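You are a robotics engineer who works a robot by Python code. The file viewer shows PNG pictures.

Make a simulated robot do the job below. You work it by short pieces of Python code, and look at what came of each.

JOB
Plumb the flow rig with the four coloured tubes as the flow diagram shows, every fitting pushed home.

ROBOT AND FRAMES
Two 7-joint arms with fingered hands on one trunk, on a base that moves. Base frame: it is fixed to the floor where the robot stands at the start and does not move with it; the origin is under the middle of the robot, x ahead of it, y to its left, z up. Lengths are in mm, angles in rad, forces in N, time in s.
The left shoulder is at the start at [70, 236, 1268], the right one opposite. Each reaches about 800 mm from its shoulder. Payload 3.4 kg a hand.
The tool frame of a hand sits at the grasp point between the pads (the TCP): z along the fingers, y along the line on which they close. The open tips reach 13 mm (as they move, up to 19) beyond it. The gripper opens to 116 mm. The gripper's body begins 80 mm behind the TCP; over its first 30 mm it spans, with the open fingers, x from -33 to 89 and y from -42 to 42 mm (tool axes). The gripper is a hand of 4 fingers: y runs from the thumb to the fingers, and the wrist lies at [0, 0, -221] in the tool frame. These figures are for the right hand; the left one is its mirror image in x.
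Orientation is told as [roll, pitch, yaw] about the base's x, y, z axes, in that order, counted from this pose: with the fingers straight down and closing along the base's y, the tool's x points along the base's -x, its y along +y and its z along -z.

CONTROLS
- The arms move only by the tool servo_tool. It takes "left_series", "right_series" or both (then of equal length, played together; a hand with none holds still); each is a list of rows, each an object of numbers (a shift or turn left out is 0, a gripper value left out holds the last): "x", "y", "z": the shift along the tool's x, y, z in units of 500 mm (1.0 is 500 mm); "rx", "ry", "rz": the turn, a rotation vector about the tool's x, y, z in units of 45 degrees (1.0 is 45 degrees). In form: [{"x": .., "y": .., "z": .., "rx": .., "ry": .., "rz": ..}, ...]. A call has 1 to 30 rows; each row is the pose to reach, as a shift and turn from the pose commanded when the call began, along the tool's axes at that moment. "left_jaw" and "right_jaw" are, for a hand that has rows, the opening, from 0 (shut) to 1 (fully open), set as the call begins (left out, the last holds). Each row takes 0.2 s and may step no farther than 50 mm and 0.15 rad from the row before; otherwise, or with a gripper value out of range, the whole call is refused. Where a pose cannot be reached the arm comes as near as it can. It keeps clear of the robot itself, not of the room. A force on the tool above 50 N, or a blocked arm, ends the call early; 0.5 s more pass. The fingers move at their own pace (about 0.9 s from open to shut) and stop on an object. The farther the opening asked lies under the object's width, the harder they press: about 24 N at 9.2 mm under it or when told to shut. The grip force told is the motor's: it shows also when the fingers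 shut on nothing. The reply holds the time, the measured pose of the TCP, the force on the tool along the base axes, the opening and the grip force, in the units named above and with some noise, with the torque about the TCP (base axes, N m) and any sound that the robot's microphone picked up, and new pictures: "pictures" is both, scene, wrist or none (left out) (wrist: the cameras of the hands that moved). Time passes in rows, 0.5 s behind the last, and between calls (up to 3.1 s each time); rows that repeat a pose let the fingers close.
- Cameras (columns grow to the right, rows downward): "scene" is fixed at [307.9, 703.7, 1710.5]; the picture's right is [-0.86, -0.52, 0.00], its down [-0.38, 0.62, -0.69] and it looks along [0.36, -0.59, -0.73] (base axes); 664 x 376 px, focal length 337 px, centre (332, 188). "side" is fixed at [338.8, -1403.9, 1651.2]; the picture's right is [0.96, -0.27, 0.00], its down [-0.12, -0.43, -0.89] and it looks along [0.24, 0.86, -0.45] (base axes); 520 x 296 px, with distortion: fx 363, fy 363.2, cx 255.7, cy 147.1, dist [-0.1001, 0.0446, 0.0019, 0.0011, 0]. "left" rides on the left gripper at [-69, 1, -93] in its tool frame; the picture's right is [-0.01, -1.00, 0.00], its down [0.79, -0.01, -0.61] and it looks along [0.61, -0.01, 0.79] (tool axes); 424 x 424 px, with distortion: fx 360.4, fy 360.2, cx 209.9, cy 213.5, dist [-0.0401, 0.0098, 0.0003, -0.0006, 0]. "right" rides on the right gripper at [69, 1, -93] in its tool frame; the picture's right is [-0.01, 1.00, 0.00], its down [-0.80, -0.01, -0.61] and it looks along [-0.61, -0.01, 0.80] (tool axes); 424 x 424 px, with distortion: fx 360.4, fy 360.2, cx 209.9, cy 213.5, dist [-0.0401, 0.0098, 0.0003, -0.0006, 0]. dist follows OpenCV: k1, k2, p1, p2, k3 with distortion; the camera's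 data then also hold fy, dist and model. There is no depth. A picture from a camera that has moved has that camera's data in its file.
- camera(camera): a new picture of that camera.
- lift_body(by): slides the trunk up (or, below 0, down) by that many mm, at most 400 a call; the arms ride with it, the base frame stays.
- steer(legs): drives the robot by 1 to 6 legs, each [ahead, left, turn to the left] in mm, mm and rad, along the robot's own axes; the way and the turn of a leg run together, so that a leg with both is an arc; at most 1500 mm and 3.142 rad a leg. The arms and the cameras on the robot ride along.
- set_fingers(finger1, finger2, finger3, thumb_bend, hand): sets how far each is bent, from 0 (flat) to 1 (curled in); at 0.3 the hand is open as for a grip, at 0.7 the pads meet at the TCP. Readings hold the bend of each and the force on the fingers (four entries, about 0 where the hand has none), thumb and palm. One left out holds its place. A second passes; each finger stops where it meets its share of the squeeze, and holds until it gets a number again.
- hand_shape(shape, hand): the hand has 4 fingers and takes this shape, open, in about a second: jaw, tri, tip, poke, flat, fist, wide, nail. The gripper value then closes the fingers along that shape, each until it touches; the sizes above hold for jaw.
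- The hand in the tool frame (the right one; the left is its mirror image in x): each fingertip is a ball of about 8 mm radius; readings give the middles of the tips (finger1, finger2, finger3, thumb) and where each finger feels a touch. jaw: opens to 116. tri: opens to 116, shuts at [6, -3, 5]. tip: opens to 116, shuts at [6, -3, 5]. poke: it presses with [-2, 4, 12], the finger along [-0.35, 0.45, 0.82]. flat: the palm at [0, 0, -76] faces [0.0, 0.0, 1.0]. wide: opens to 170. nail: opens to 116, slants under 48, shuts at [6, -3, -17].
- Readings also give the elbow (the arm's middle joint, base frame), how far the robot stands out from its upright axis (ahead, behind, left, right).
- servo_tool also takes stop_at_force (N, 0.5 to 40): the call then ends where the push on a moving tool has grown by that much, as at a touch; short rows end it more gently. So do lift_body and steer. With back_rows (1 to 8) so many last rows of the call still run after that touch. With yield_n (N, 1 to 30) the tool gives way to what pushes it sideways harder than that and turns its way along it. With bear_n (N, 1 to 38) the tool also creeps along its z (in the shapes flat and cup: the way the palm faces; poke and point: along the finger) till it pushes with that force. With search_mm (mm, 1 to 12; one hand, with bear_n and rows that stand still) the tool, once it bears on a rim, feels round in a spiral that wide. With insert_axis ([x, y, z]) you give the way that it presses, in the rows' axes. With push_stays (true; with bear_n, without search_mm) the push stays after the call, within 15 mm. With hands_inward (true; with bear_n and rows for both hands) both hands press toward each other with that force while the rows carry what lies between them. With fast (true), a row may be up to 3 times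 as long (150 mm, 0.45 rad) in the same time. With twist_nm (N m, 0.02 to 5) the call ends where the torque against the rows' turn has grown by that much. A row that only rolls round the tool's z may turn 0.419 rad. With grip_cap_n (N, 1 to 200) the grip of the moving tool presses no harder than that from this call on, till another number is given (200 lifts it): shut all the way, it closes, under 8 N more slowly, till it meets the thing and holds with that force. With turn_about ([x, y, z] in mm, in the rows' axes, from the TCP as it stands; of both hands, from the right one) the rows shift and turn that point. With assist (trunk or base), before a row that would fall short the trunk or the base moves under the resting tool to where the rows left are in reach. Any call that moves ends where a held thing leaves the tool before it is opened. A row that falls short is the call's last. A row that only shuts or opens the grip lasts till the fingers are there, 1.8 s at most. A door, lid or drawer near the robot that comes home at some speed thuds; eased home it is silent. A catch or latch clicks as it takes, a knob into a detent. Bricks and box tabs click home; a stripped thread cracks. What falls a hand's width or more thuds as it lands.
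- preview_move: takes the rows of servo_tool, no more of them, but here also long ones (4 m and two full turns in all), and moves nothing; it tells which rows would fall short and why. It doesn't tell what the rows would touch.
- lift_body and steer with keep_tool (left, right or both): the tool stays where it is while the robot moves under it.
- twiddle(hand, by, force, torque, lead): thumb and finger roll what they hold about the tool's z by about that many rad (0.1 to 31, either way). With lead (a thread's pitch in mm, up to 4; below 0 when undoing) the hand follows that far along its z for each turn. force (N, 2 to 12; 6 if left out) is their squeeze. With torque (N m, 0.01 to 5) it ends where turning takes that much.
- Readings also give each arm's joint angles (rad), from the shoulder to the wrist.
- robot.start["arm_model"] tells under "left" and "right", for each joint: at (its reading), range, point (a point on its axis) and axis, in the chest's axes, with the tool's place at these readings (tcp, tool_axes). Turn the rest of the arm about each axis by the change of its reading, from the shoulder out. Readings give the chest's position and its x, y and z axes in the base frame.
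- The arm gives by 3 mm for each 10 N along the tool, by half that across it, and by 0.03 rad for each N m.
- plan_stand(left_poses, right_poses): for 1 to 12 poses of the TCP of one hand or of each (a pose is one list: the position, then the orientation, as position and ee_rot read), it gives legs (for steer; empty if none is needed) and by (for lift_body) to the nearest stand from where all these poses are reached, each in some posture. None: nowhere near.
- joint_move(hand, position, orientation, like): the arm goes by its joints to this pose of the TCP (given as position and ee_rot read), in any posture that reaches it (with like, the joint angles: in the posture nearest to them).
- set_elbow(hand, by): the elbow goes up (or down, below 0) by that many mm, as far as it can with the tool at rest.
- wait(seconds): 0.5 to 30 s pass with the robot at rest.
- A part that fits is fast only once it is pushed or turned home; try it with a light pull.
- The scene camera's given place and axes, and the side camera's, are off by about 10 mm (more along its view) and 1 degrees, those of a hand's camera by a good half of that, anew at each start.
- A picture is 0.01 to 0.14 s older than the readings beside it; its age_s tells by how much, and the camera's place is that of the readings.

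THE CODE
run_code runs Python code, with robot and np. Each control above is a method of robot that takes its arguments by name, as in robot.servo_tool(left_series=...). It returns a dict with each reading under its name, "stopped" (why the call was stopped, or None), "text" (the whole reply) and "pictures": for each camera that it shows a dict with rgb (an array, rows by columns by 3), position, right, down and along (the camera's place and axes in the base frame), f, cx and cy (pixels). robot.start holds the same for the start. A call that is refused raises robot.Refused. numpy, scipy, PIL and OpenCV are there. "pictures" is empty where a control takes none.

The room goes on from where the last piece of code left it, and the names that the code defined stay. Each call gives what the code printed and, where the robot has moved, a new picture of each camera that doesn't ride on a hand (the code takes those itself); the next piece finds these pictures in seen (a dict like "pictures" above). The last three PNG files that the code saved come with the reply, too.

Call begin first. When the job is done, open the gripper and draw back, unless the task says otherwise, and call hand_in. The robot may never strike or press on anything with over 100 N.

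Request:
begin()

```text
The code runs in /workdir/runs/start0.
time: 0.0
left_position: [335.4, 239.8, 1240.6]
left_ee_rot: [-0.001, -0.001, -0.002]
left_contact_force: [-0.3, -1.2, 0.8]
left_torque: [0.01, 0.0, -0.02]
left_gripper_width: 116.0
left_grasp_force: 0.1
left_shape: jaw
left_bend: [0.3, 0.3, 0.3, 0.3]
left_finger forces: [0.0, 0.1, 0.0, 0.0, 0.0, 0.0]
left_fingertips: [[-18.6, 65.6, 5.2], [19.1, 65.3, 5.1], [19.5, -66.4, 5.1], [-18.6, -66.1, 5.3]]
left_joint angles: [-0.044, 2.26, 0.555, 2.147, -0.747, 1.532, -0.792]
left_elbow: [101.5, 437.7, 1454.4]
right_position: [285.4, -19.1, 1170.4]
right_ee_rot: [0.001, 0.0, 0.0]
right_contact_force: [0.1, 0.7, -0.9]
right_torque: [-0.02, 0.01, 0.0]
right_gripper_width: 115.9
right_grasp_force: 0.1
right_shape: jaw
right_bend: [0.3, 0.3, 0.3, 0.3]
right_finger forces: [0.1, 0.1, 0.0, 0.0, 0.1, 0.0]
right_fingertips: [[19.5, 66.0, 4.6], [-19.3, 65.5, 5.0], [-19.2, -65.7, 4.7], [18.1, -66.3, 5.3]]
right_joint angles: [1.742, 0.384, -1.276, 2.147, 1.904, -1.777, 0.25]
right_elbow: [327.0, -312.4, 1320.2]
trunk travel left (down, up): [-775.0, 165.0]
robot x, y, heading: [1.0, -1.9, 0.001]
stands out: [431.0, 263.0, 515.0, 375.0]
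chest position: [2.2, 1.0, 1268.0]
chest axes: [[1.0, 0.0, -0.002], [0.0, 1.0, -0.0008], [0.002, 0.0008, 1.0]]
at 0 s; pictures: scene, side
```

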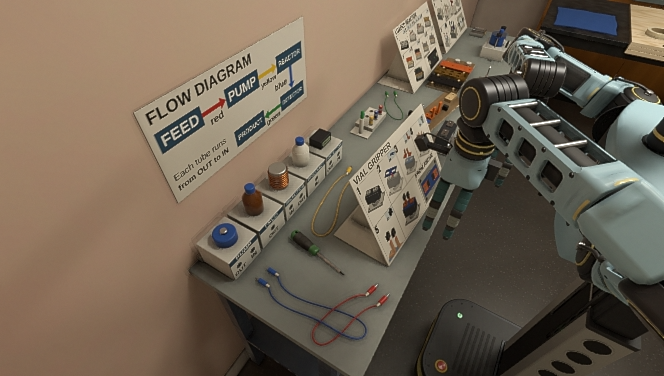

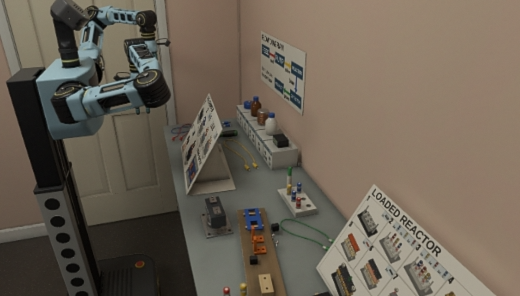

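```python
from PIL import Image
import cv2, json
def save(p,name,s=2,box=None):
    im=Image.fromarray(np.asarray(p['rgb']).astype(np.uint8))
    if box: im=im.crop(box)
    im=im.resize((int(im.width*s),int(im.height*s)),Image.LANCZOS); im.save(name)
print(robot.start.keys())
print(robot.start['arm_model'])
P={}
for c in ['scene','side','left','right']:
    r=robot.camera(camera=c)
    P[c]=r['pictures'][c]
    print(c,{k:v for k,v in P[c].items() if k!='rgb'})
save(P['scene'],'a.png',3,(120,0,530,376))
save(P['left'],'b.png',2)
save(P['right'],'c.png',2)
```

```text
dict_keys(['stopped', 'text', 'time', 'left_position', 'left_ee_rot', 'left_contact_force', 'left_torque', 'left_gripper_width', 'left_grasp_force', 'left_shape', 'left_bend', 'left_finger forces', 'left_fingertips', 'left_joint angles', 'left_elbow', 'right_position', 'right_ee_rot', 'right_contact_force', 'right_torque', 'right_gripper_width', 'right_grasp_force', 'right_shape', 'right_bend', 'right_finger forces', 'right_fingertips', 'right_joint angles', 'right_elbow', 'trunk travel left (down, up)', 'robot x, y, heading', 'stands out', 'chest position', 'chest axes', 'pictures', 'arm_model'])
{'left': {'at': [-0.04398, 2.2602, 0.55484, 2.14675, -0.747, 1.53327, -0.7929], 'range': [[-1.15192, 2.96706], [-0.40143, 2.56563], [-2.56563, 2.56563], [0.03491, 2.51327], [-2.86234, 2.86234], [-2.00713, 2.00713], [-3.00197, 3.00197]], 'point': [[67.5, 168.2, 0.4], [67.5, 235.1, 0.4], [69.7, 298.4, 52.6], [99.6, 436.4, 185.0], [182.9, 381.6, 202.6], [329.9, 236.8, 195.2], [330.0, 236.9, 140.2]], 'axis': [[0.0, -1.0, -0.0008], [0.9991, 0.0, -0.042], [-0.0267, -0.7711, -0.6361], [0.4989, 0.5412, -0.6769], [-0.712, 0.7013, 0.0359], [0.7018, 0.7124, 0.0028], [-0.0032, -0.0008, 1.0]], 'slides': [False, False, False,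 False, False, False, False], 'tcp': [330.6, 237.0, -26.2], 'tool_axes': [[-1.0, 0.0, -0.0032], [0.0, 1.0, 0.0008], [0.0032, 0.0008, -1.0]]}, 'right': {'at': [1.74201, 0.38362, -1.27653, 2.14623, 1.90415, -1.77744, 0.24976], 'range': [[-1.15192, 2.96706], [-0.40143, 2.56563], [-2.56563, 2.56563], [0.03491, 2.51327], [-2.86234, 2.86234], [-2.00713, 2.00713], [-3.00197, 3.00197]], 'point': [[67.5, -170.2, 0.1], [67.5, -237.1, 0.0], [142.4, -267.8, 13.1], [326.0, -314.0, 53.7], [329.1, -217.1, 82.9], [278.9, -21.5, 125.2], [279.0, -21.4, 70.2]], 'axis': [[0.0, -1.0, -0.0008], [0.1724, 0.0008, -0.985], [0.9135, -0.3744, 0.1596], [-0.2719, -0.2697, 0.9238], [-0.2431, 0.948, 0.2052], [0.9688, 0.2478, 0.0032], [0.0031, 0.0008, -1.0]], 'slides': [False, False, False, False, False, False, False], 'tcp': [279.6, -21.3, -96.2], 'tool_axes': [[-1.0, -0.0006, -0.0031], [-0.0006, 1.0, 0.0008], [0.0031, 0.0008, -1.0]]}}
scene {'position': array([ 307.9,  703.7, 1710.5]), 'right': array([-0.8559, -0.5171,  0.    ]), 'down': array([-0.3757,  0.6219, -0.687 ]), 'along': array([ 0.3553, -0.588 , -0.7266]), 'f': 336.6, 'cx': 332.0, 'cy': 188.0, 'age_s': 0.046}
side {'position': array([  338.8, -1403.9,  1651.2]), 'right': array([ 0.9623, -0.2719,  0.    ]), 'down': array([-0.1222, -0.4325, -0.8933]), 'along': array([ 0.2429,  0.8597, -0.4494]), 'f': 363.0, 'cx': 255.7, 'cy': 147.1, 'fy': 363.2, 'dist': array([-0.1001,  0.0446,  0.0019,  0.0011,  0.    ]), 'model': 'radial', 'age_s': 0.049}
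left {'position': array([ 402.9,  240.2, 1334.2]), 'right': array([ 0.01  , -1.    ,  0.0015]), 'down': array([-0.7941, -0.007 ,  0.6076]), 'along': array([-0.6076, -0.0073, -0.7942]), 'f': 360.4, 'cx': 209.9, 'cy': 213.5, 'fy': 360.2, 'dist': array([-0.0401,  0.0098,  0.0003, -0.0006,  0.    ]), 'model': 'radial', 'age_s': 0.046}
right {'position': array([ 215.9,  -19.3, 1263.1]), 'right': array([ 0.0081,  1.    , -0.0013]), 'down': array([ 0.7951, -0.0056,  0.6065]), 'along': array([ 0.6065, -0.0059, -0.7951]), 'f': 360.4, 'cx': 209.9, 'cy': 213.5, 'fy': 360.2, 'dist': array([-0.0401,  0.0098,  0.0003, -0.0006,  0.    ]), 'model': 'radial', 'age_s': 0.028}
at 0 s; pictures: a.png, b.png, c.png
```

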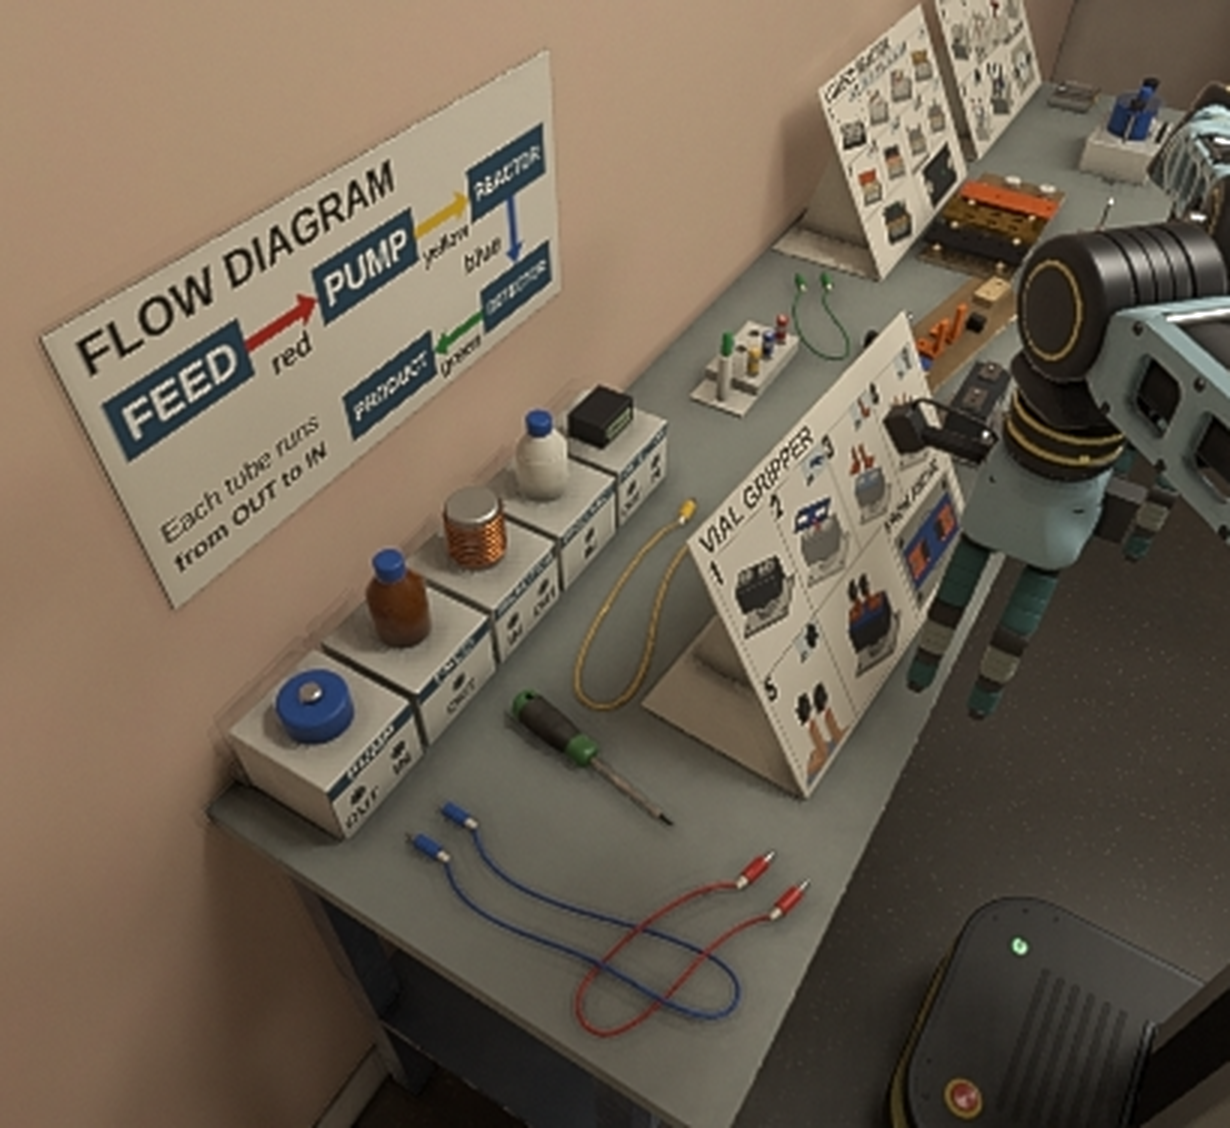

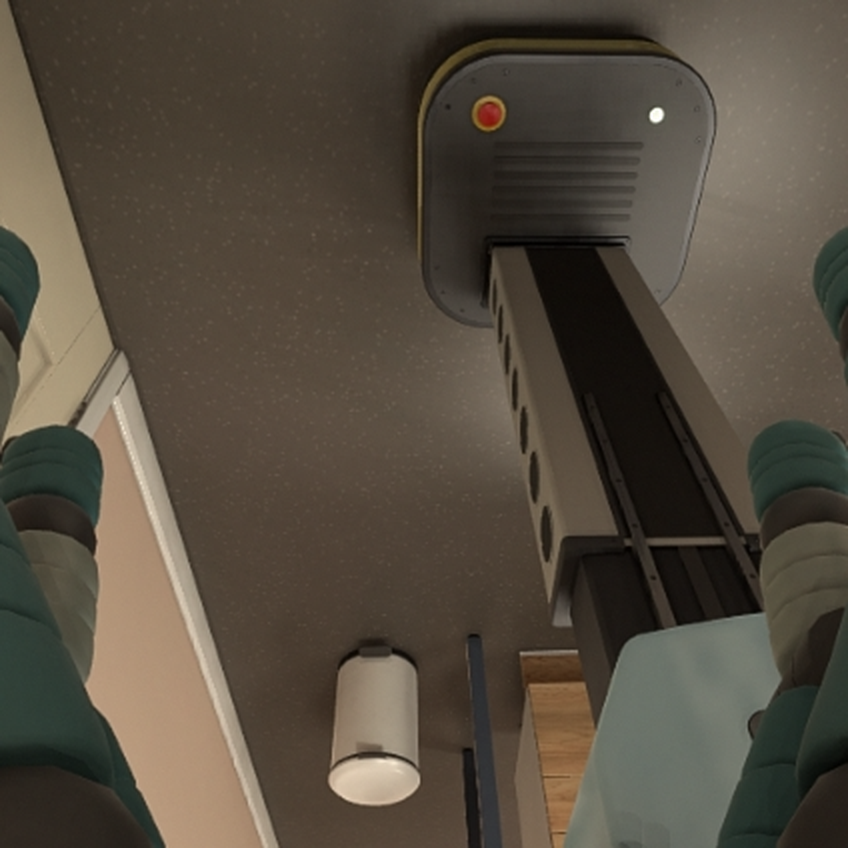

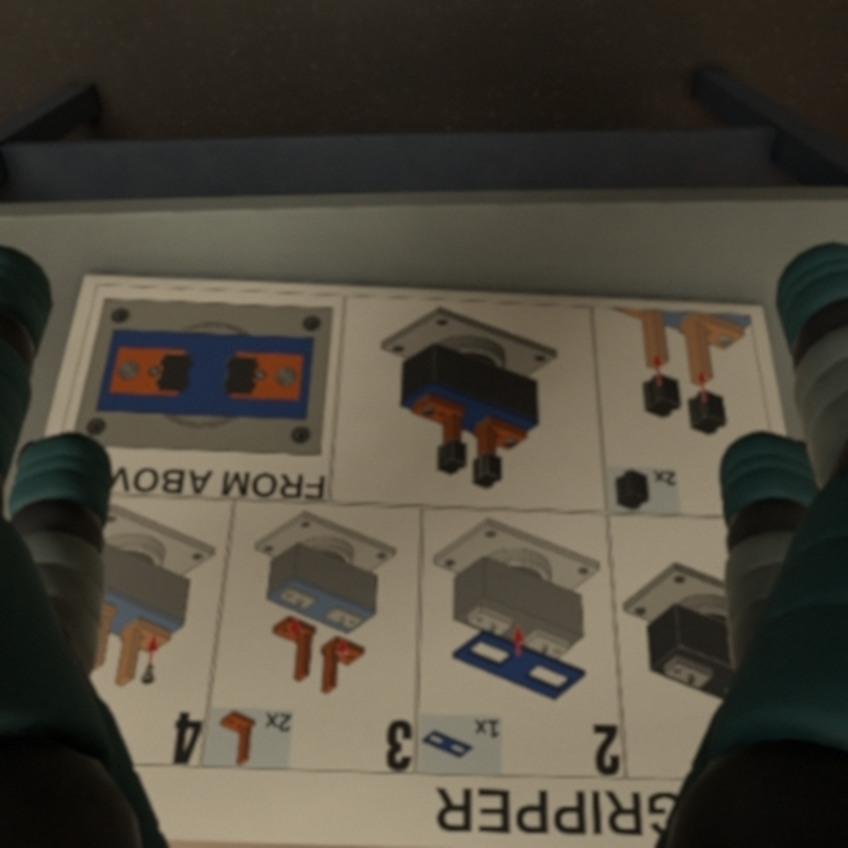

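```python
from scipy.spatial.transform import Rotation as Rot
def Kof(p):
    return np.array([[p['f'],0,p['cx']],[0,p.get('fy',p['f']),p['cy']],[0,0,1.]]), np.array(p.get('dist',np.zeros(5)),float)
def Rof(p): return np.array([p['right'],p['down'],p['along']],float)
def ray(p,u,v):
    K,d=Kof(p)
    n=cv2.undistortPoints(np.array([[[u,v]]],float),K,d)[0,0]
    w=Rof(p).T@np.array([n[0],n[1],1.]); return np.array(p['position'],float), w/np.linalg.norm(w)
def proj(p,X):
    K,d=Kof(p); X=np.atleast_2d(np.array(X,float))
    c=(X-p['position'])@Rof(p).T
    return cv2.projectPoints(c,np.zeros(3),np.zeros(3),K,d)[0][:,0,:]
def onz(p,u,v,z):
    o,w=ray(p,u,v); return o+w*(z-o[2])/w[2]
def onx(p,u,v,x):
    o,w=ray(p,u,v); return o+w*(x-o[0])/w[0]
def tri(obs):
    A=np.zeros((3,3));b=np.zeros(3);rs=[]
    for p,u,v in obs:
        o,w=ray(p,u,v); M=np.eye(3)-np.outer(w,w); A+=M;b+=M@o; rs.append((o,M))
    X=np.linalg.solve(A,b)
    return X,[round(float(np.linalg.norm(M@(X-o))),1) for o,M in rs]
np.set_printoptions(precision=1,suppress=True,linewidth=150)
save(P['side'],'a.png',5,(150,70,370,296))
save(P['scene'],'b.png',6,(180,110,360,300))
save(P['scene'],'c.png',6,(230,230,410,376))
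```

```text
at 0 s; pictures: a.png, b.png, c.png
```

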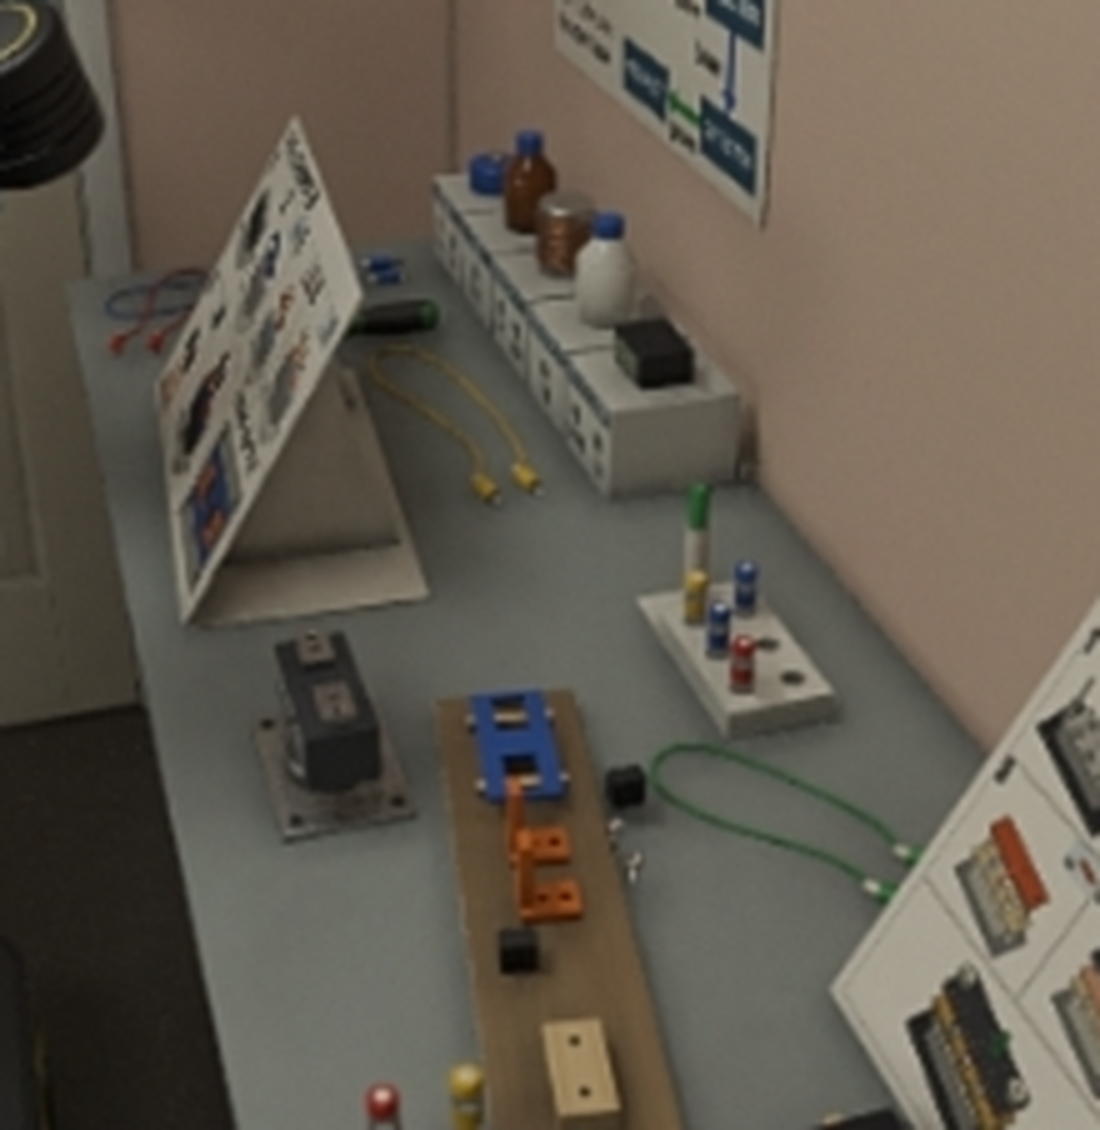

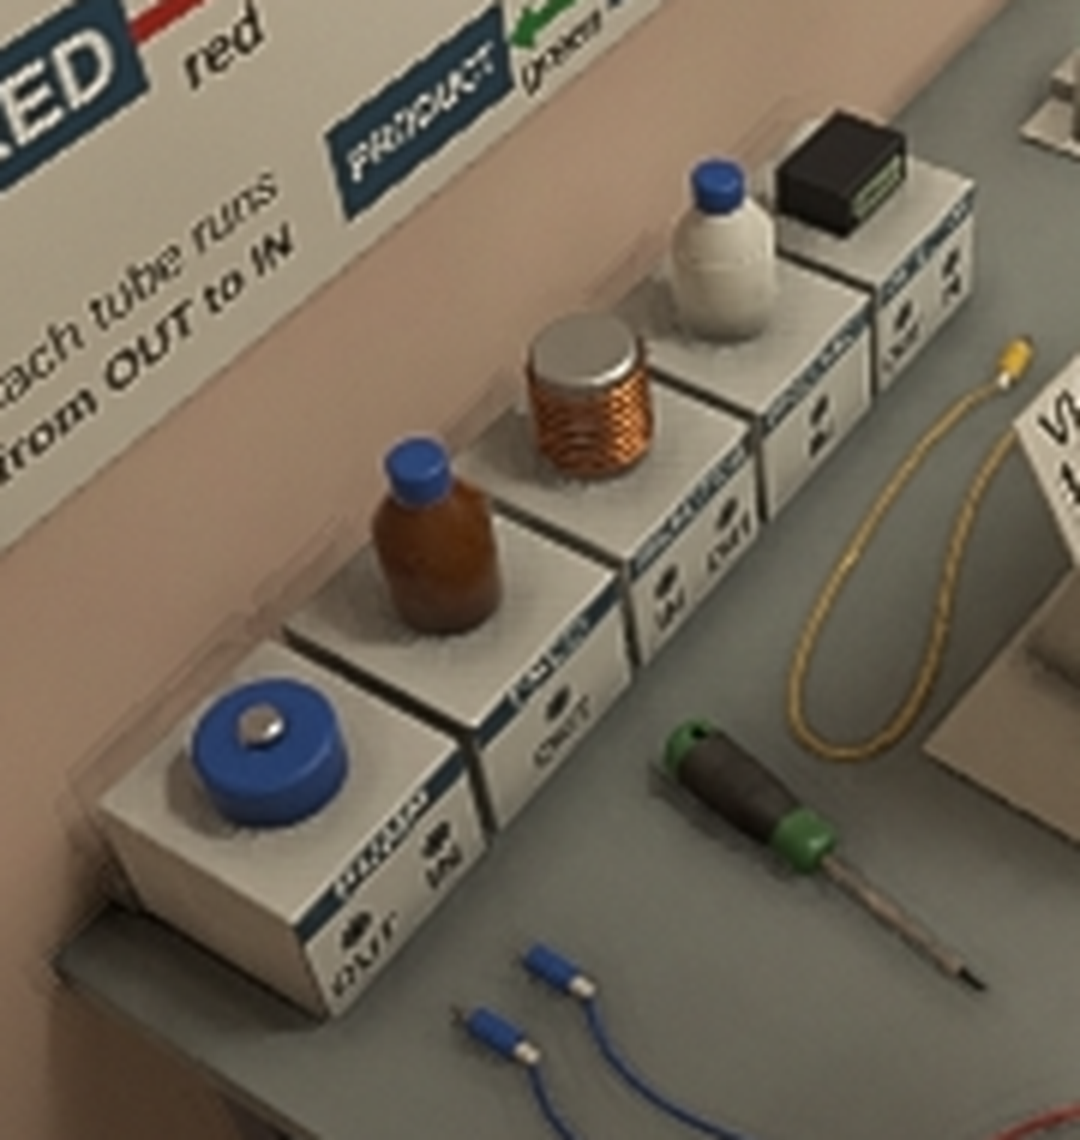

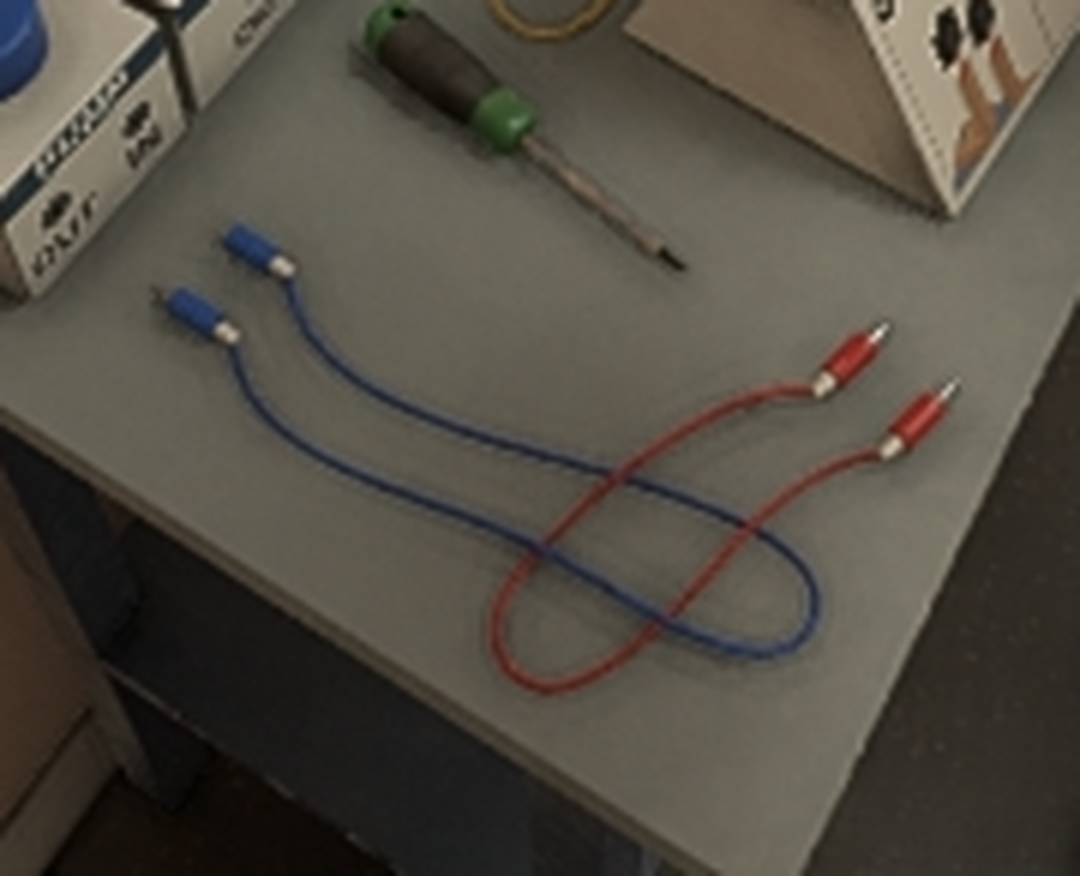

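```python
S=P['scene'];D=P['side']
def sc3(x,y): return (S,120+(x+.5)/3-.5,(y+.5)/3-.5)
def sb(x,y): return (S,180+(x+.5)/6-.5,110+(y+.5)/6-.5)
def sc(x,y): return (S,230+(x+.5)/6-.5,230+(y+.5)/6-.5)
def sd(x,y): return (D,150+(x+.5)/5-.5,70+(y+.5)/5-.5)
L={'easel top L':[sc3(688,543),sd(296,117)],'easel top R':[sc3(906,312),sd(362,297)],'easel bot L':[sc3(805,797),sd(157,385)],
'brown cap':[sb(416,460),sd(529,137)],'white cap':[sb(718,177),sd(609,219)],'det top fr R':[sb(975,180),sd(610,412)],'pump top fr L':[sb(293,920),sd(433,178)],
'yellow fit':[sb(1014,360),sd(526,476)],'red1':[sc(850,362),sd(158,340)],'red2':[sc(918,422),sd(120,342)],'blue1':[sc(197,312),sd(382,265)],'blue2':[sc(250,247),sd(382,277)],
'marker':[sc3(726,337),sd(700,488)],'sd handle end':[sb(685,745),sd(432,315)]}
for k,v in L.items(): print(k,*tri(v))
```

```text
easel top L [ 567.4  190.6 1127.8] [2.5, 2.5]
easel top R [ 543.8 -227.9 1125.3] [2.1, 2.1]
easel bot L [422.1 198.5 868.7] [6.3, 6.3]
brown cap [ 817.7  285.3 1055.3] [4.2, 4.2]
white cap [ 823.    46.4 1053.7] [1.3, 1.3]
det top fr R [ 768.6 -130.5  954. ] [1.4, 1.4]
pump top fr L [757.6 456.4 958.2] [6.8, 6.8]
yellow fit [710.4 -80.7 874.9] [2.0, 2.0]
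red1 [430.4 291.8 873.1] [4.5, 4.5]
red2 [392.7 300.7 871.5] [4.5, 4.5]
blue1 [690.5 423.6 873.8] [6.8, 6.8]
blue2 [685.8 386.9 876.7] [9.8, 9.8]
marker [ 781.9 -299.6  970.6] [1.5, 1.5]
sd handle end [707.3 256.2 883.3] [5.1, 5.1]
at 0 s; pictures: none, as the robot has not moved
```

```python
R0=np.diag([-1.,1,-1])
def Re(e): return Rot.from_euler('xyz',e).as_matrix()@R0
def eR(R): return Rot.from_matrix(R@R0.T).as_euler('xyz')
last=robot.start
def upd(r):
    global last
    last=r; return r
def pose(h,r=None):
    r=r or last
    return np.array(r[h+'_position'],float),Re(r[h+'_ee_rot'])
def rows_to(p0,R0_,wps,step=30,astep=0.12):
    rows=[];pp,RR=p0,R0_
    for p,R in wps:
        p=np.array(p,float)
        rv=Rot.from_matrix(RR.T@R).as_rotvec()
        n=max(1,int(np.ceil(max(np.linalg.norm(p-pp)/step,np.linalg.norm(rv)/astep))))
        for i in range(1,n+1):
            pi=pp+(p-pp)*i/n; Ri=RR@Rot.from_rotvec(rv*i/n).as_matrix()
            rows.append((pi,Ri))
        pp,RR=p,R
    return rows
def enc(p0,Rb,rows):
    out=[]
    for p,R in rows:
        d=Rb.T@(p-p0)/500; rv=Rot.from_matrix(Rb.T@R).as_rotvec()/(np.pi/4)
        out.append(dict(x=float(d[0]),y=float(d[1]),z=float(d[2]),rx=float(rv[0]),ry=float(rv[1]),rz=float(rv[2])))
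    return out
def brief(r,h):
    print(h,'t',r['time'],'pos',r[h+'_position'],'rot',r[h+'_ee_rot'],'F',r[h+'_contact_force'],'w',r[h+'_gripper_width'],'g',r[h+'_grasp_force'],'stop',r['stopped'],('SOUND '+str(r['sound'])) if 'sound' in r else '')
print('base front', onz(P['left'],285,22,200), onz(P['left'],285,22,100),onz(P['left'],210,100,200),onz(P['left'],357,60,200))
print('bench edge', onz(P['right'],212,100,865),onz(P['right'],20,106,865),onz(P['right'],410,100,865))
for n,q in {'corner FL':sc(790,876),'edge':sc(1080,290),'edge L':sc(0,405),'back L':sb(55,965),'easel base back L':sb(925,748),'easel base back R':sd(428,597),'easel base fr R':sd(185,622),
  'green1':sc3(800,285),'green2':sc3(826,283),'green loop':sc3(830,358),'green loop sd':sd(655,780),'yellow2':sd(485,488),'yloop':sb(840,757),'sd tip':sb(985,988),'rack':sc3(692,400),'rack2':sc3(742,417),'rack3':sd(730,738),'rack4':sd(838,718),'easel2':sc3(880,279),'easel2b':sc3(772,246)}.items():
    print(n,onz(*q,867))
for n,q in {'P out':sb(356,928),'P in':sb(437,838),'F out':sb(558,700),'R in':sb(667,582),'R out':sb(727,512),'Pr in':sb(820,410),'D out':sb(904,317),'D in':sb(951,263)}.items():
    print(n,onx(*q,758))
print(robot.plan_stand(right_poses=[[730,430,915,0,0,0],[730,195,915,0,0,0]]))
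print(robot.plan_stand(right_poses=[[730,-100,915,0,0,0]]))
```

```text
base front [223.1  22.9 200. ] [207.3   3.7 100. ] [ -6.8 234.  200. ] [ 123.5 -209.1  200. ]
bench edge [359.1 -18.6 865. ] [ 363.1 -238.3  865. ] [359.2 206.  865. ]
corner FL [362.3 486.  867. ]
edge [361.3 202.2 867. ]
edge L [746.8 500.1 867. ]
back L [899.5 500.4 867. ]
easel base back L [615.3 184.6 867. ]
easel base back R [ 586.2 -232.9  867. ]
easel base fr R [ 398.3 -216.8  867. ]
green1 [ 813.5 -624.1  867. ]
green2 [ 781.2 -650.4  867. ]
green loop [ 694.9 -468.9  867. ]
green loop sd [ 683.4 -492.9  867. ]
yellow2 [672.1 -79.3 867. ]
yloop [649.3 211.7 867. ]
sd tip [522.  286.3 867. ]
rack [ 816.  -281.8  867. ]
rack2 [ 741. -284.  867.]
rack3 [ 748.8 -464.   867. ]
rack4 [ 830.7 -464.   867. ]
easel2 [ 713.4 -705.1  867. ]
easel2b [ 903.1 -709.3  867. ]
P out [758.  433.6 927.1]
P in [758.  379.4 927.1]
F out [758.  290.1 929.4]
R in [758.  201.5 927.4]
R out [758.  148.  929.8]
Pr in [758.  59. 929.]
D out [758.  -29.5 928.8]
D in [758.  -82.8 930.2]
{'stopped': None, 'text': 'legs: [[150.0, 375.0, 0.0], [0.0, 0.0, 0.524]]\nby: -100.0', 'legs': [[150.0, 375.0, 0.0], [0.0, 0.0, 0.524]], 'by': -100.0, 'pictures': {}}
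{'stopped': None, 'text': 'legs: [[225.0, 75.0, 0.0]]\nby: 0.0', 'legs': [[225.0, 75.0, 0.0]], 'by': 0.0, 'pictures': {}}
at 0 s; pictures: scene, side
```

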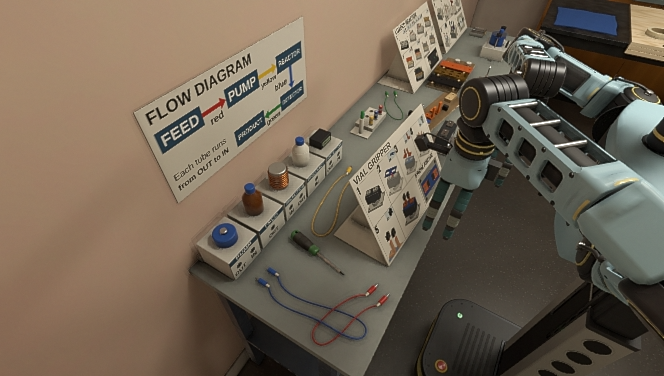

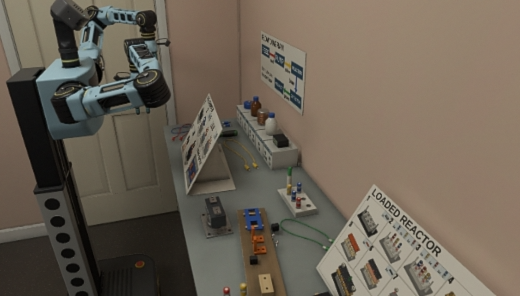

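```python
print('feet',onz(P['right'],45,48,0),onz(P['right'],355,42,0))
for x in (375,390,400,420): print('shelf front',onx(P['right'],212,68,x))
print('wall left',onz(P['left'],60,185,0),onz(P['left'],135,420,0),onz(P['left'],5,5,0))
print('bin',onz(P['left'],188,330,0))
print('base side view', onz(D,150,262,200), onz(D,158,290,200))
AM=robot.start['arm_model']
def fk(h,q,r=None,chest=None):
    m=AM[h]; r=r or last
    Rc=np.array(r['chest axes']).T; pc=np.array(r['chest position'],float)
    if chest is not None: pc,Rc=chest
    T=np.eye(4); pts=[]
    for i in range(7):
        a=np.array(m['axis'][i]);a=a/np.linalg.norm(a);p=np.array(m['point'][i])
        Ri=Rot.from_rotvec(a*(q[i]-m['at'][i])).as_matrix()
        pts.append(T[:3,:3]@p+T[:3,3])
        Ti=np.eye(4);Ti[:3,:3]=Ri;Ti[:3,3]=p-Ri@p;T=T@Ti
    tcp=T[:3,:3]@np.array(m['tcp'])+T[:3,3]; R=T[:3,:3]@np.array(m['tool_axes']).T
    return Rc@tcp+pc,Rc@R,[Rc@p+pc for p in pts]
for h in('left','right'):
    p,R,pts=fk(h,last[h+'_joint angles']);print(p,eR(R),np.array(pts))
save(P['scene'],'a.png',4,(180,250,560,376))
save(P['side'],'b.png',4,(0,0,260,296))
```

```text
feet [ 487.4 -567.5    0. ] [477.2 451.5   0. ]
shelf front [375.  -18.  677.8]
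shelf front [390.  -17.9 622.7]
shelf front [400.  -17.8 585.9]
shelf front [420.  -17.6 512.3]
wall left [-464.9  891.7    0. ] [-2833.1   841.6     0. ] [237.8 908.    0. ]
bin [-1532.6   355.      0. ]
base side view [178.  174.8 200. ] [211.7 -36.7 200. ]
[ 332.9  237.7 1240.9] [-0. -0.  0.] [[  69.7  169.2 1268.1]
 [  69.7  236.1 1268.1]
 [  72.   299.5 1320.2]
 [ 102.2  437.6 1452.4]
 [ 185.5  382.8 1469.9]
 [ 332.4  237.9 1462.3]
 [ 332.5  237.9 1407.3]]
[ 281.5  -20.3 1171.3] [ 0. -0.  0.] [[  69.7 -169.2 1268.1]
 [  69.7 -236.1 1268.1]
 [ 144.6 -266.8 1281. ]
 [ 328.3 -313.1 1321.3]
 [ 331.4 -216.1 1350.5]
 [ 281.2  -20.5 1392.7]
 [ 281.2  -20.4 1337.7]]
at 0 s; pictures: a.png, b.png
```

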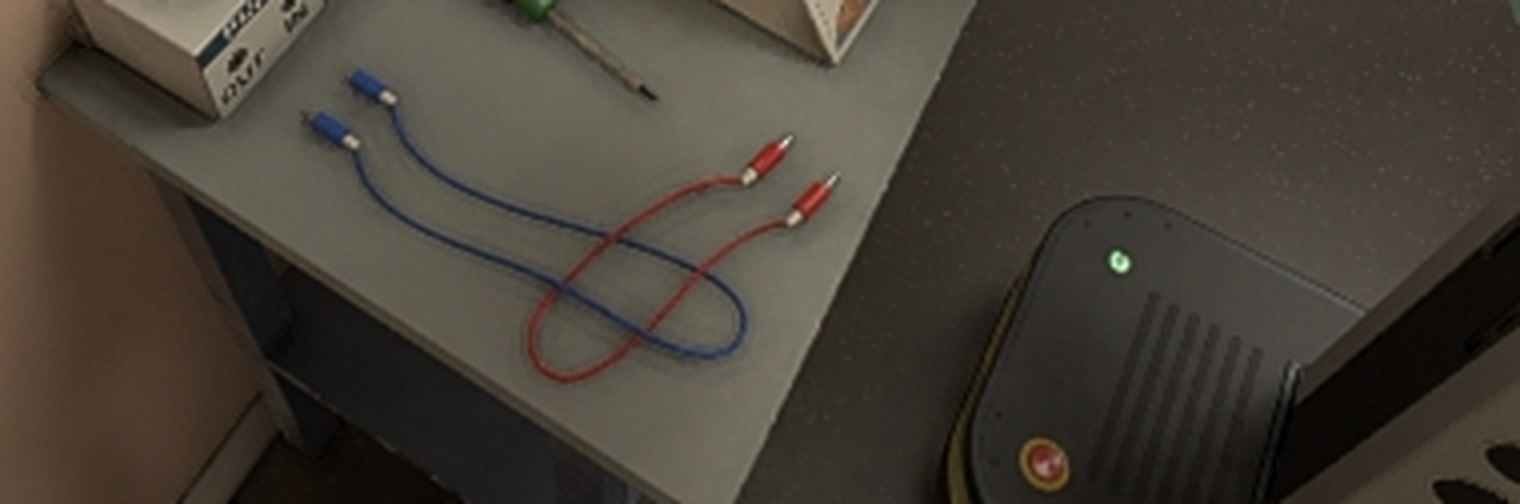

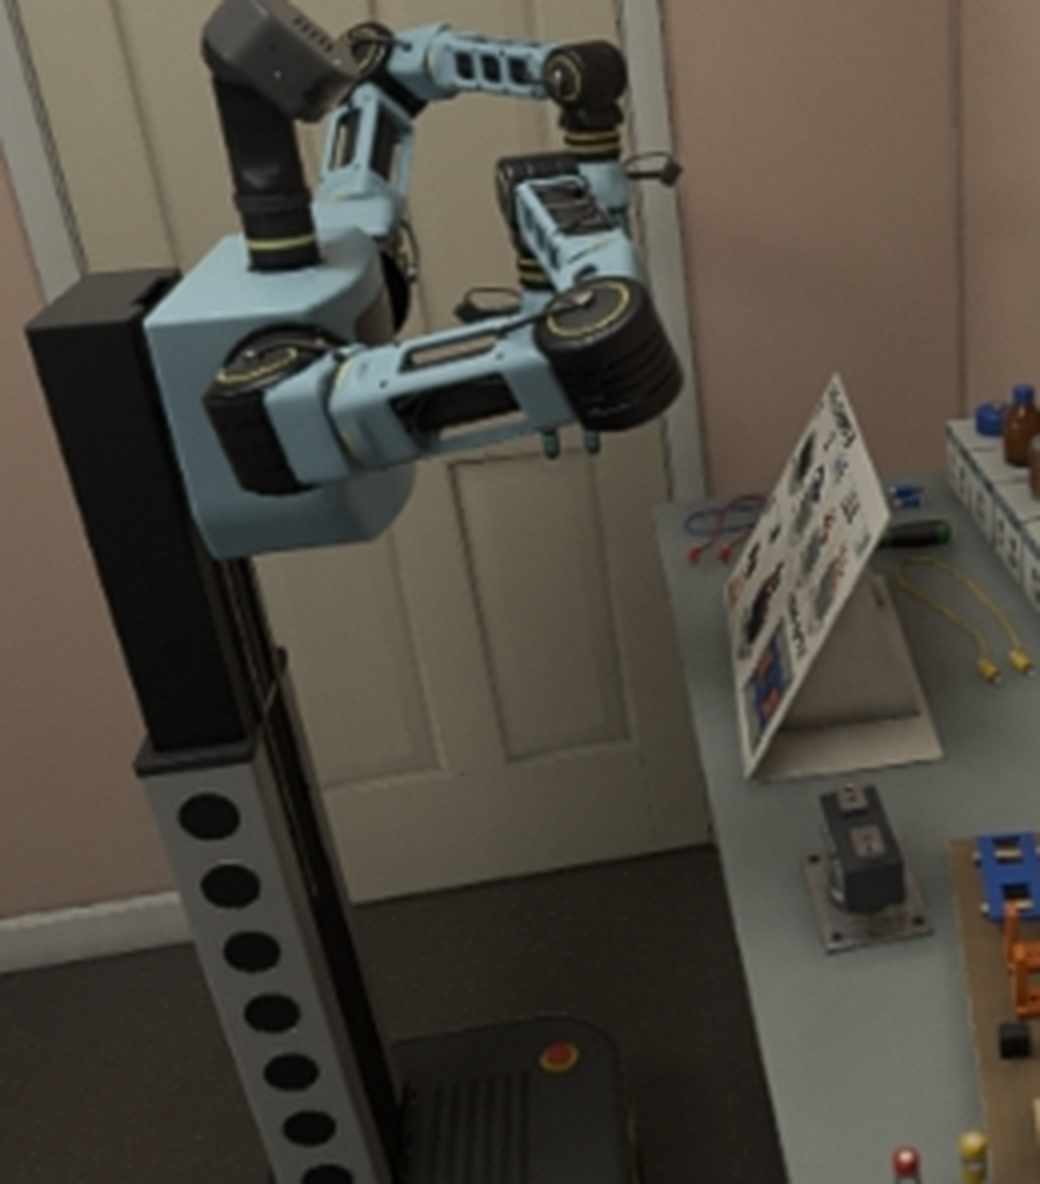

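```python
CMD={}
def cur(h):
    p,R=pose(h)
    return p,R
def move(h,wps,step=30,astep=0.12,jaw=None,pics=None,hold=0,quiet=False,**kw):
    p0,Rb=cur(h)
    rows=rows_to(p0,Rb,wps,step,astep); rows+= [rows[-1]]*hold
    first=True
    while rows:
        ch,rows=rows[:30],rows[30:]
        a={h+'_series':enc(p0,Rb,ch)}
        if jaw is not None and first: a[h+'_jaw']=jaw
        if pics and not rows: a['pictures']=pics
        r=upd(robot.servo_tool(**a,**kw)); first=False
        if r['stopped']: break
        p0,Rb=ch[-1]
    if not quiet: brief(r,h)
    return r
def prev(h,wps,step=40,astep=0.14):
    p0,Rb=cur(h)
    rows=[(np.array(p,float),R) for p,R in wps]
    r=robot.preview_move(**{h+'_series':enc(p0,Rb,rows)}); print(r['text']); return r
def Y(yaw,pitch=0,roll=0): return Re([roll,pitch,yaw])
def cam(c):
    return robot.camera(camera=c)['pictures'][c]
prev('left',[([335,240,1240],Y(1.5)),([335,240,1240],Y(3.1))])
prev('right',[([300,-100,1240],Y(0))])
```

```text
every row is in reach
left fingertips at the last pose, as now bent (base frame): [[312.0, 173.0, 1235.0], [350.0, 172.0, 1235.0], [355.0, 303.0, 1235.0], [317.0, 305.0, 1235.0]]
every row is in reach
right fingertips at the last pose, as now bent (base frame): [[279.0, -35.0, 1236.0], [317.0, -35.0, 1236.0], [317.0, -167.0, 1236.0], [279.0, -167.0, 1236.0]]
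at 0 s; pictures: scene, side
```

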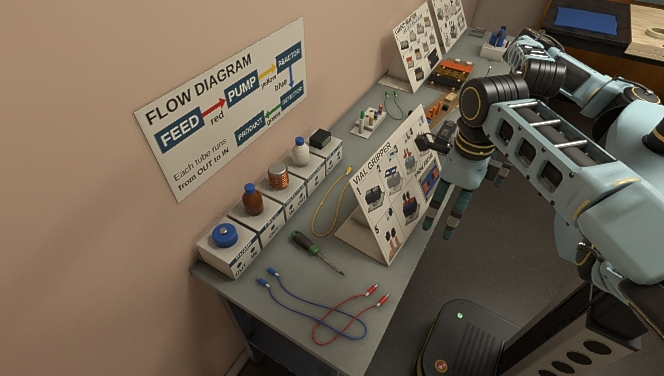

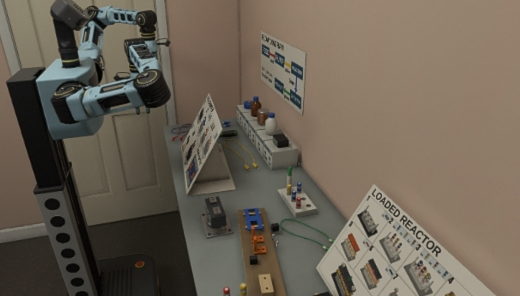

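```python
r=move('right',[([300,-200,1230],Y(0))])
r=move('left',[([335,260,1240],Y(1.5)),([335,300,1220],Y(np.pi))],astep=0.14)
print(r['left_joint angles'],r['right_joint angles'],r['left_elbow'],r['right_elbow'],r['stands out'])
A={}
A['l0']=cam('left');A['r0']=cam('right')
save(A['l0'],'a.png',2);save(A['r0'],'b.png',2)
```

```text
right t 2.6 pos [297.6, -201.9, 1233.7] rot [0.001, 0.001, 0.0] F [-0.8, 0.4, -0.5] w 115.9 g 0.1 stop None 
left t 8.4 pos [332.7, 299.8, 1221.4] rot [0.003, -0.003, 3.142] F [0.3, 0.5, -0.4] w 116.0 g 0.0 stop None 
[0.213, 2.32, 0.14, 2.169, -0.75, 1.45, 2.087] [1.871, 1.077, -1.159, 2.281, 2.155, -1.962, -0.218] [58.7, 431.1, 1461.1] [211.9, -466.0, 1324.5] [382.0, 263.0, 511.0, 532.0]
at 8 s; pictures: scene, side, a.png, b.png
```

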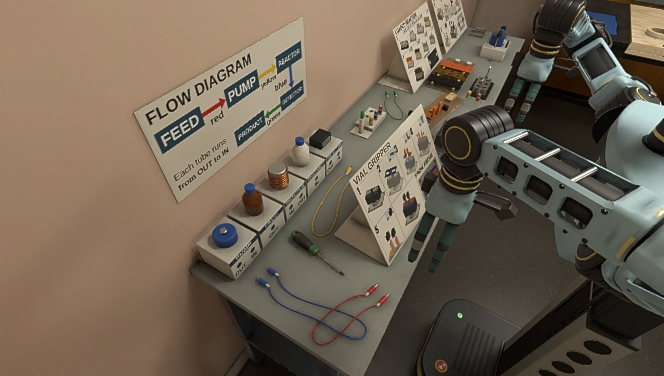

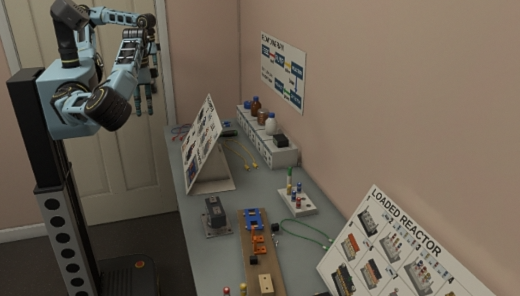

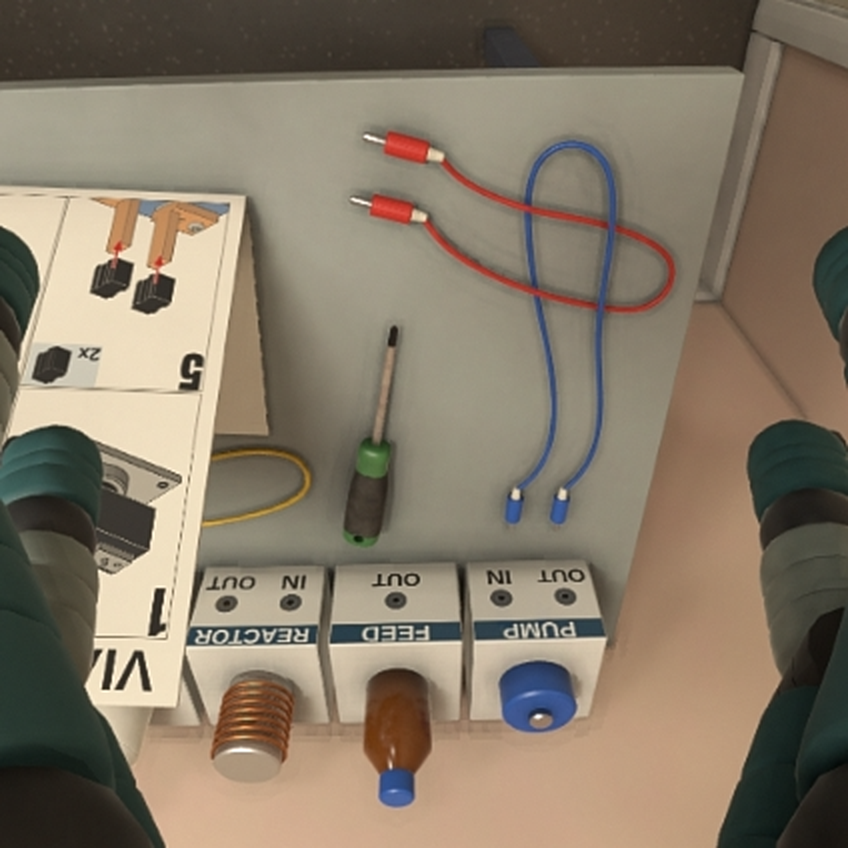

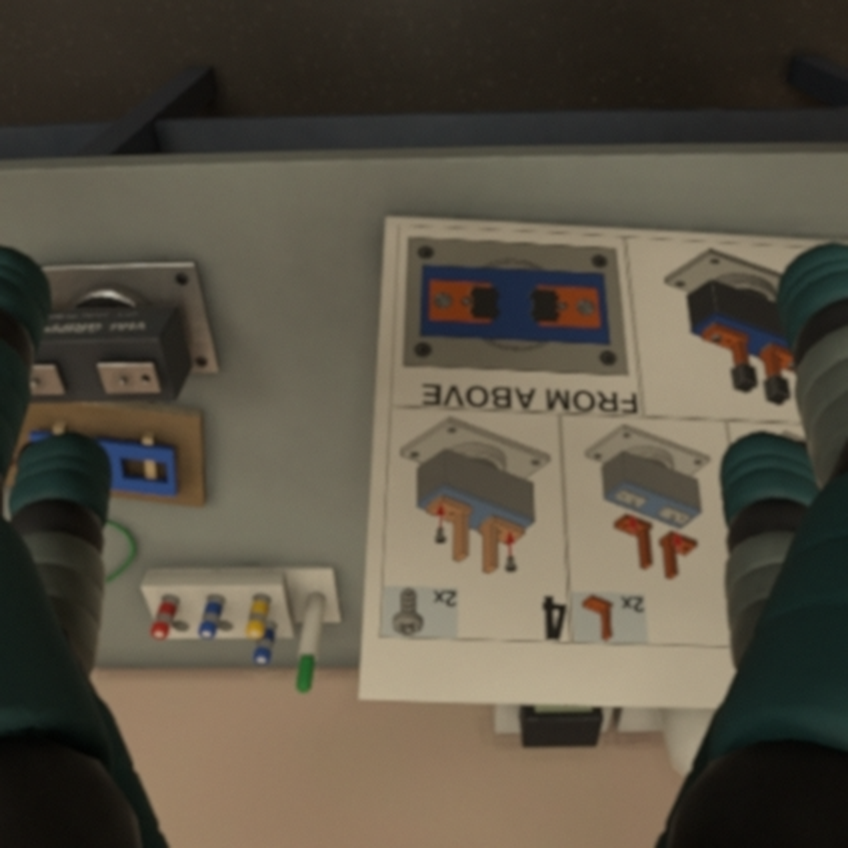

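```python
def jaw(h,v,n=1,**kw):
    return upd(robot.servo_tool(**{h+'_series':[{}]*n,h+'_jaw':v},**kw))
ims=[]
for s in ['jaw','tri','tip','nail']:
    r=upd(robot.hand_shape(shape=s,hand='left'))
    print(s,r['left_fingertips'],r['left_bend'])
    for v in (0.3,0.1):
        r=jaw('left',v,3); print('  ',v,r['left_gripper_width'],r['left_fingertips'],r['left_bend'])
    ims.append(cam('left')['rgb'])
Image.fromarray(np.vstack([np.hstack(ims[:2]),np.hstack(ims[2:])])).resize((1272,1272),Image.LANCZOS).save('a.png')
print(r['text'])
```

```text
jaw [[-18.6, 65.6, 5.2], [19.1, 65.3, 5.1], [19.5, -66.4, 5.1], [-18.6, -66.1, 5.3]] [0.3, 0.3, 0.3, 0.3]
   0.3 33.9 [[-19.2, 24.9, 5.0], [18.5, 25.2, 4.7], [19.4, -25.3, 4.9], [-18.4, -24.6, 5.7]] [0.58, 0.58, 0.58, 0.58]
   0.1 11.1 [[-18.7, 12.8, 5.2], [19.7, 12.4, 4.3], [19.5, -12.5, 4.6], [-18.7, -12.7, 5.3]] [0.67, 0.66, 0.66, 0.66]
tri [[-18.3, 64.0, 5.6], [19.2, 64.2, 5.5], [18.3, -63.4, 4.6], [-18.6, -64.6, 5.7]] [0.31, 0.31, 0.31, 0.31]
   0.3 33.1 [[-19.1, 25.0, 4.8], [19.3, 26.8, 5.1], [18.8, -25.9, 4.4], [-18.9, -25.3, 4.7]] [0.58, 0.58, 0.58, 0.59]
   0.1 11.6 [[-19.2, 13.3, 3.5], [19.2, 13.3, 3.7], [19.1, -13.2, 4.0], [-19.2, -14.1, 4.0]] [0.67, 0.67, 0.67, 0.66]
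tip [[-19.2, 63.5, 5.5], [18.6, 64.0, 5.3], [18.4, -62.6, 4.5], [-18.6, -65.3, 5.1]] [0.31, 0.31, 0.31, 0.31]
   0.3 33.9 [[-19.1, 25.3, 3.9], [18.6, 25.4, 5.7], [19.1, -25.1, 5.3], [-19.0, -24.3, 4.6]] [0.58, 0.59, 0.58, 0.58]
   0.1 11.4 [[-19.6, 14.0, 5.4], [18.8, 13.7, 5.7], [18.8, -13.7, 5.1], [-19.6, -14.9, 4.5]] [0.67, 0.66, 0.66, 0.66]
nail [[-19.3, 63.7, 5.0], [18.6, 63.8, 4.5], [18.3, -64.2, 4.5], [-19.8, -66.3, 5.3]] [0.31, 0.31, 0.31, 0.3]
   0.3 34.7 [[-18.7, 25.3, -16.6], [18.9, 24.9, -17.3], [19.1, -24.9, -17.5], [-18.9, -24.4, -16.5]] [0.62, 0.62, 0.61, 0.48]
   0.1 10.7 [[-19.2, 13.9, -17.0], [18.8, 13.7, -15.7], [19.5, -12.6, -16.7], [-18.9, -15.2, -16.9]] [0.72, 0.72, 0.72, 0.48]
time: 25.7
left_position: [332.8, 299.8, 1221.4]
left_ee_rot: [0.003, -0.003, 3.14]
left_contact_force: [-0.2, 0.0, -0.7]
left_mean force: [0.03, 0.12, -0.15]
left_torque: [0.03, -0.02, 0.01]
left_gripper_width: 10.7
left_grasp_force: 0.0
left_shape: nail
left_bend: [0.72, 0.72, 0.72, 0.48]
left_finger forces: [0.1, 0.0, 0.0, 0.0, 0.1, 0.0]
left_fingertips: [[-19.2, 13.9, -17.0], [18.8, 13.7, -15.7], [19.5, -12.6, -16.7], [-18.9, -15.2, -16.9]]
left_joint angles: [0.213, 2.32, 0.14, 2.169, -0.75, 1.45, 2.086]
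left_elbow: [58.7, 431.1, 1461.1]
right_position: [297.2, -201.8, 1233.4]
right_ee_rot: [0.0, 0.001, 0.0]
right_contact_force: [-0.1, 0.7, -0.3]
right_mean force: [-0.04, -0.26, 0.02]
right_torque: [0.0, 0.0, 0.0]
right_gripper_width: 115.9
right_grasp_force: 0.1
right_shape: jaw
right_bend: [0.3, 0.3, 0.3, 0.3]
right_finger forces: [0.1, 0.0, 0.0, 0.1, 0.0, 0.0]
right_fingertips: [[19.5, 66.0, 4.6], [-19.3, 65.5, 5.0], [-19.2, -65.7, 4.7], [18.1, -66.3, 5.3]]
right_joint angles: [1.871, 1.077, -1.159, 2.279, 2.155, -1.962, -0.218]
right_elbow: [211.9, -466.0, 1324.5]
left joints allow a turn about the tool's z of: [5.411, -1.047]
trunk travel left (down, up): [-775.0, 165.0]
robot x, y, heading: [1.0, -1.9, 0.001]
stands out: [382.0, 263.0, 511.0, 531.0]
chest position: [0.6, 0.7, 1268.6]
chest axes: [[1.0, 0.0, -0.0016], [0.0, 1.0, -0.0001], [0.0016, 0.0001, 1.0]]
at 26 s; pictures: scene, side, a.png
```

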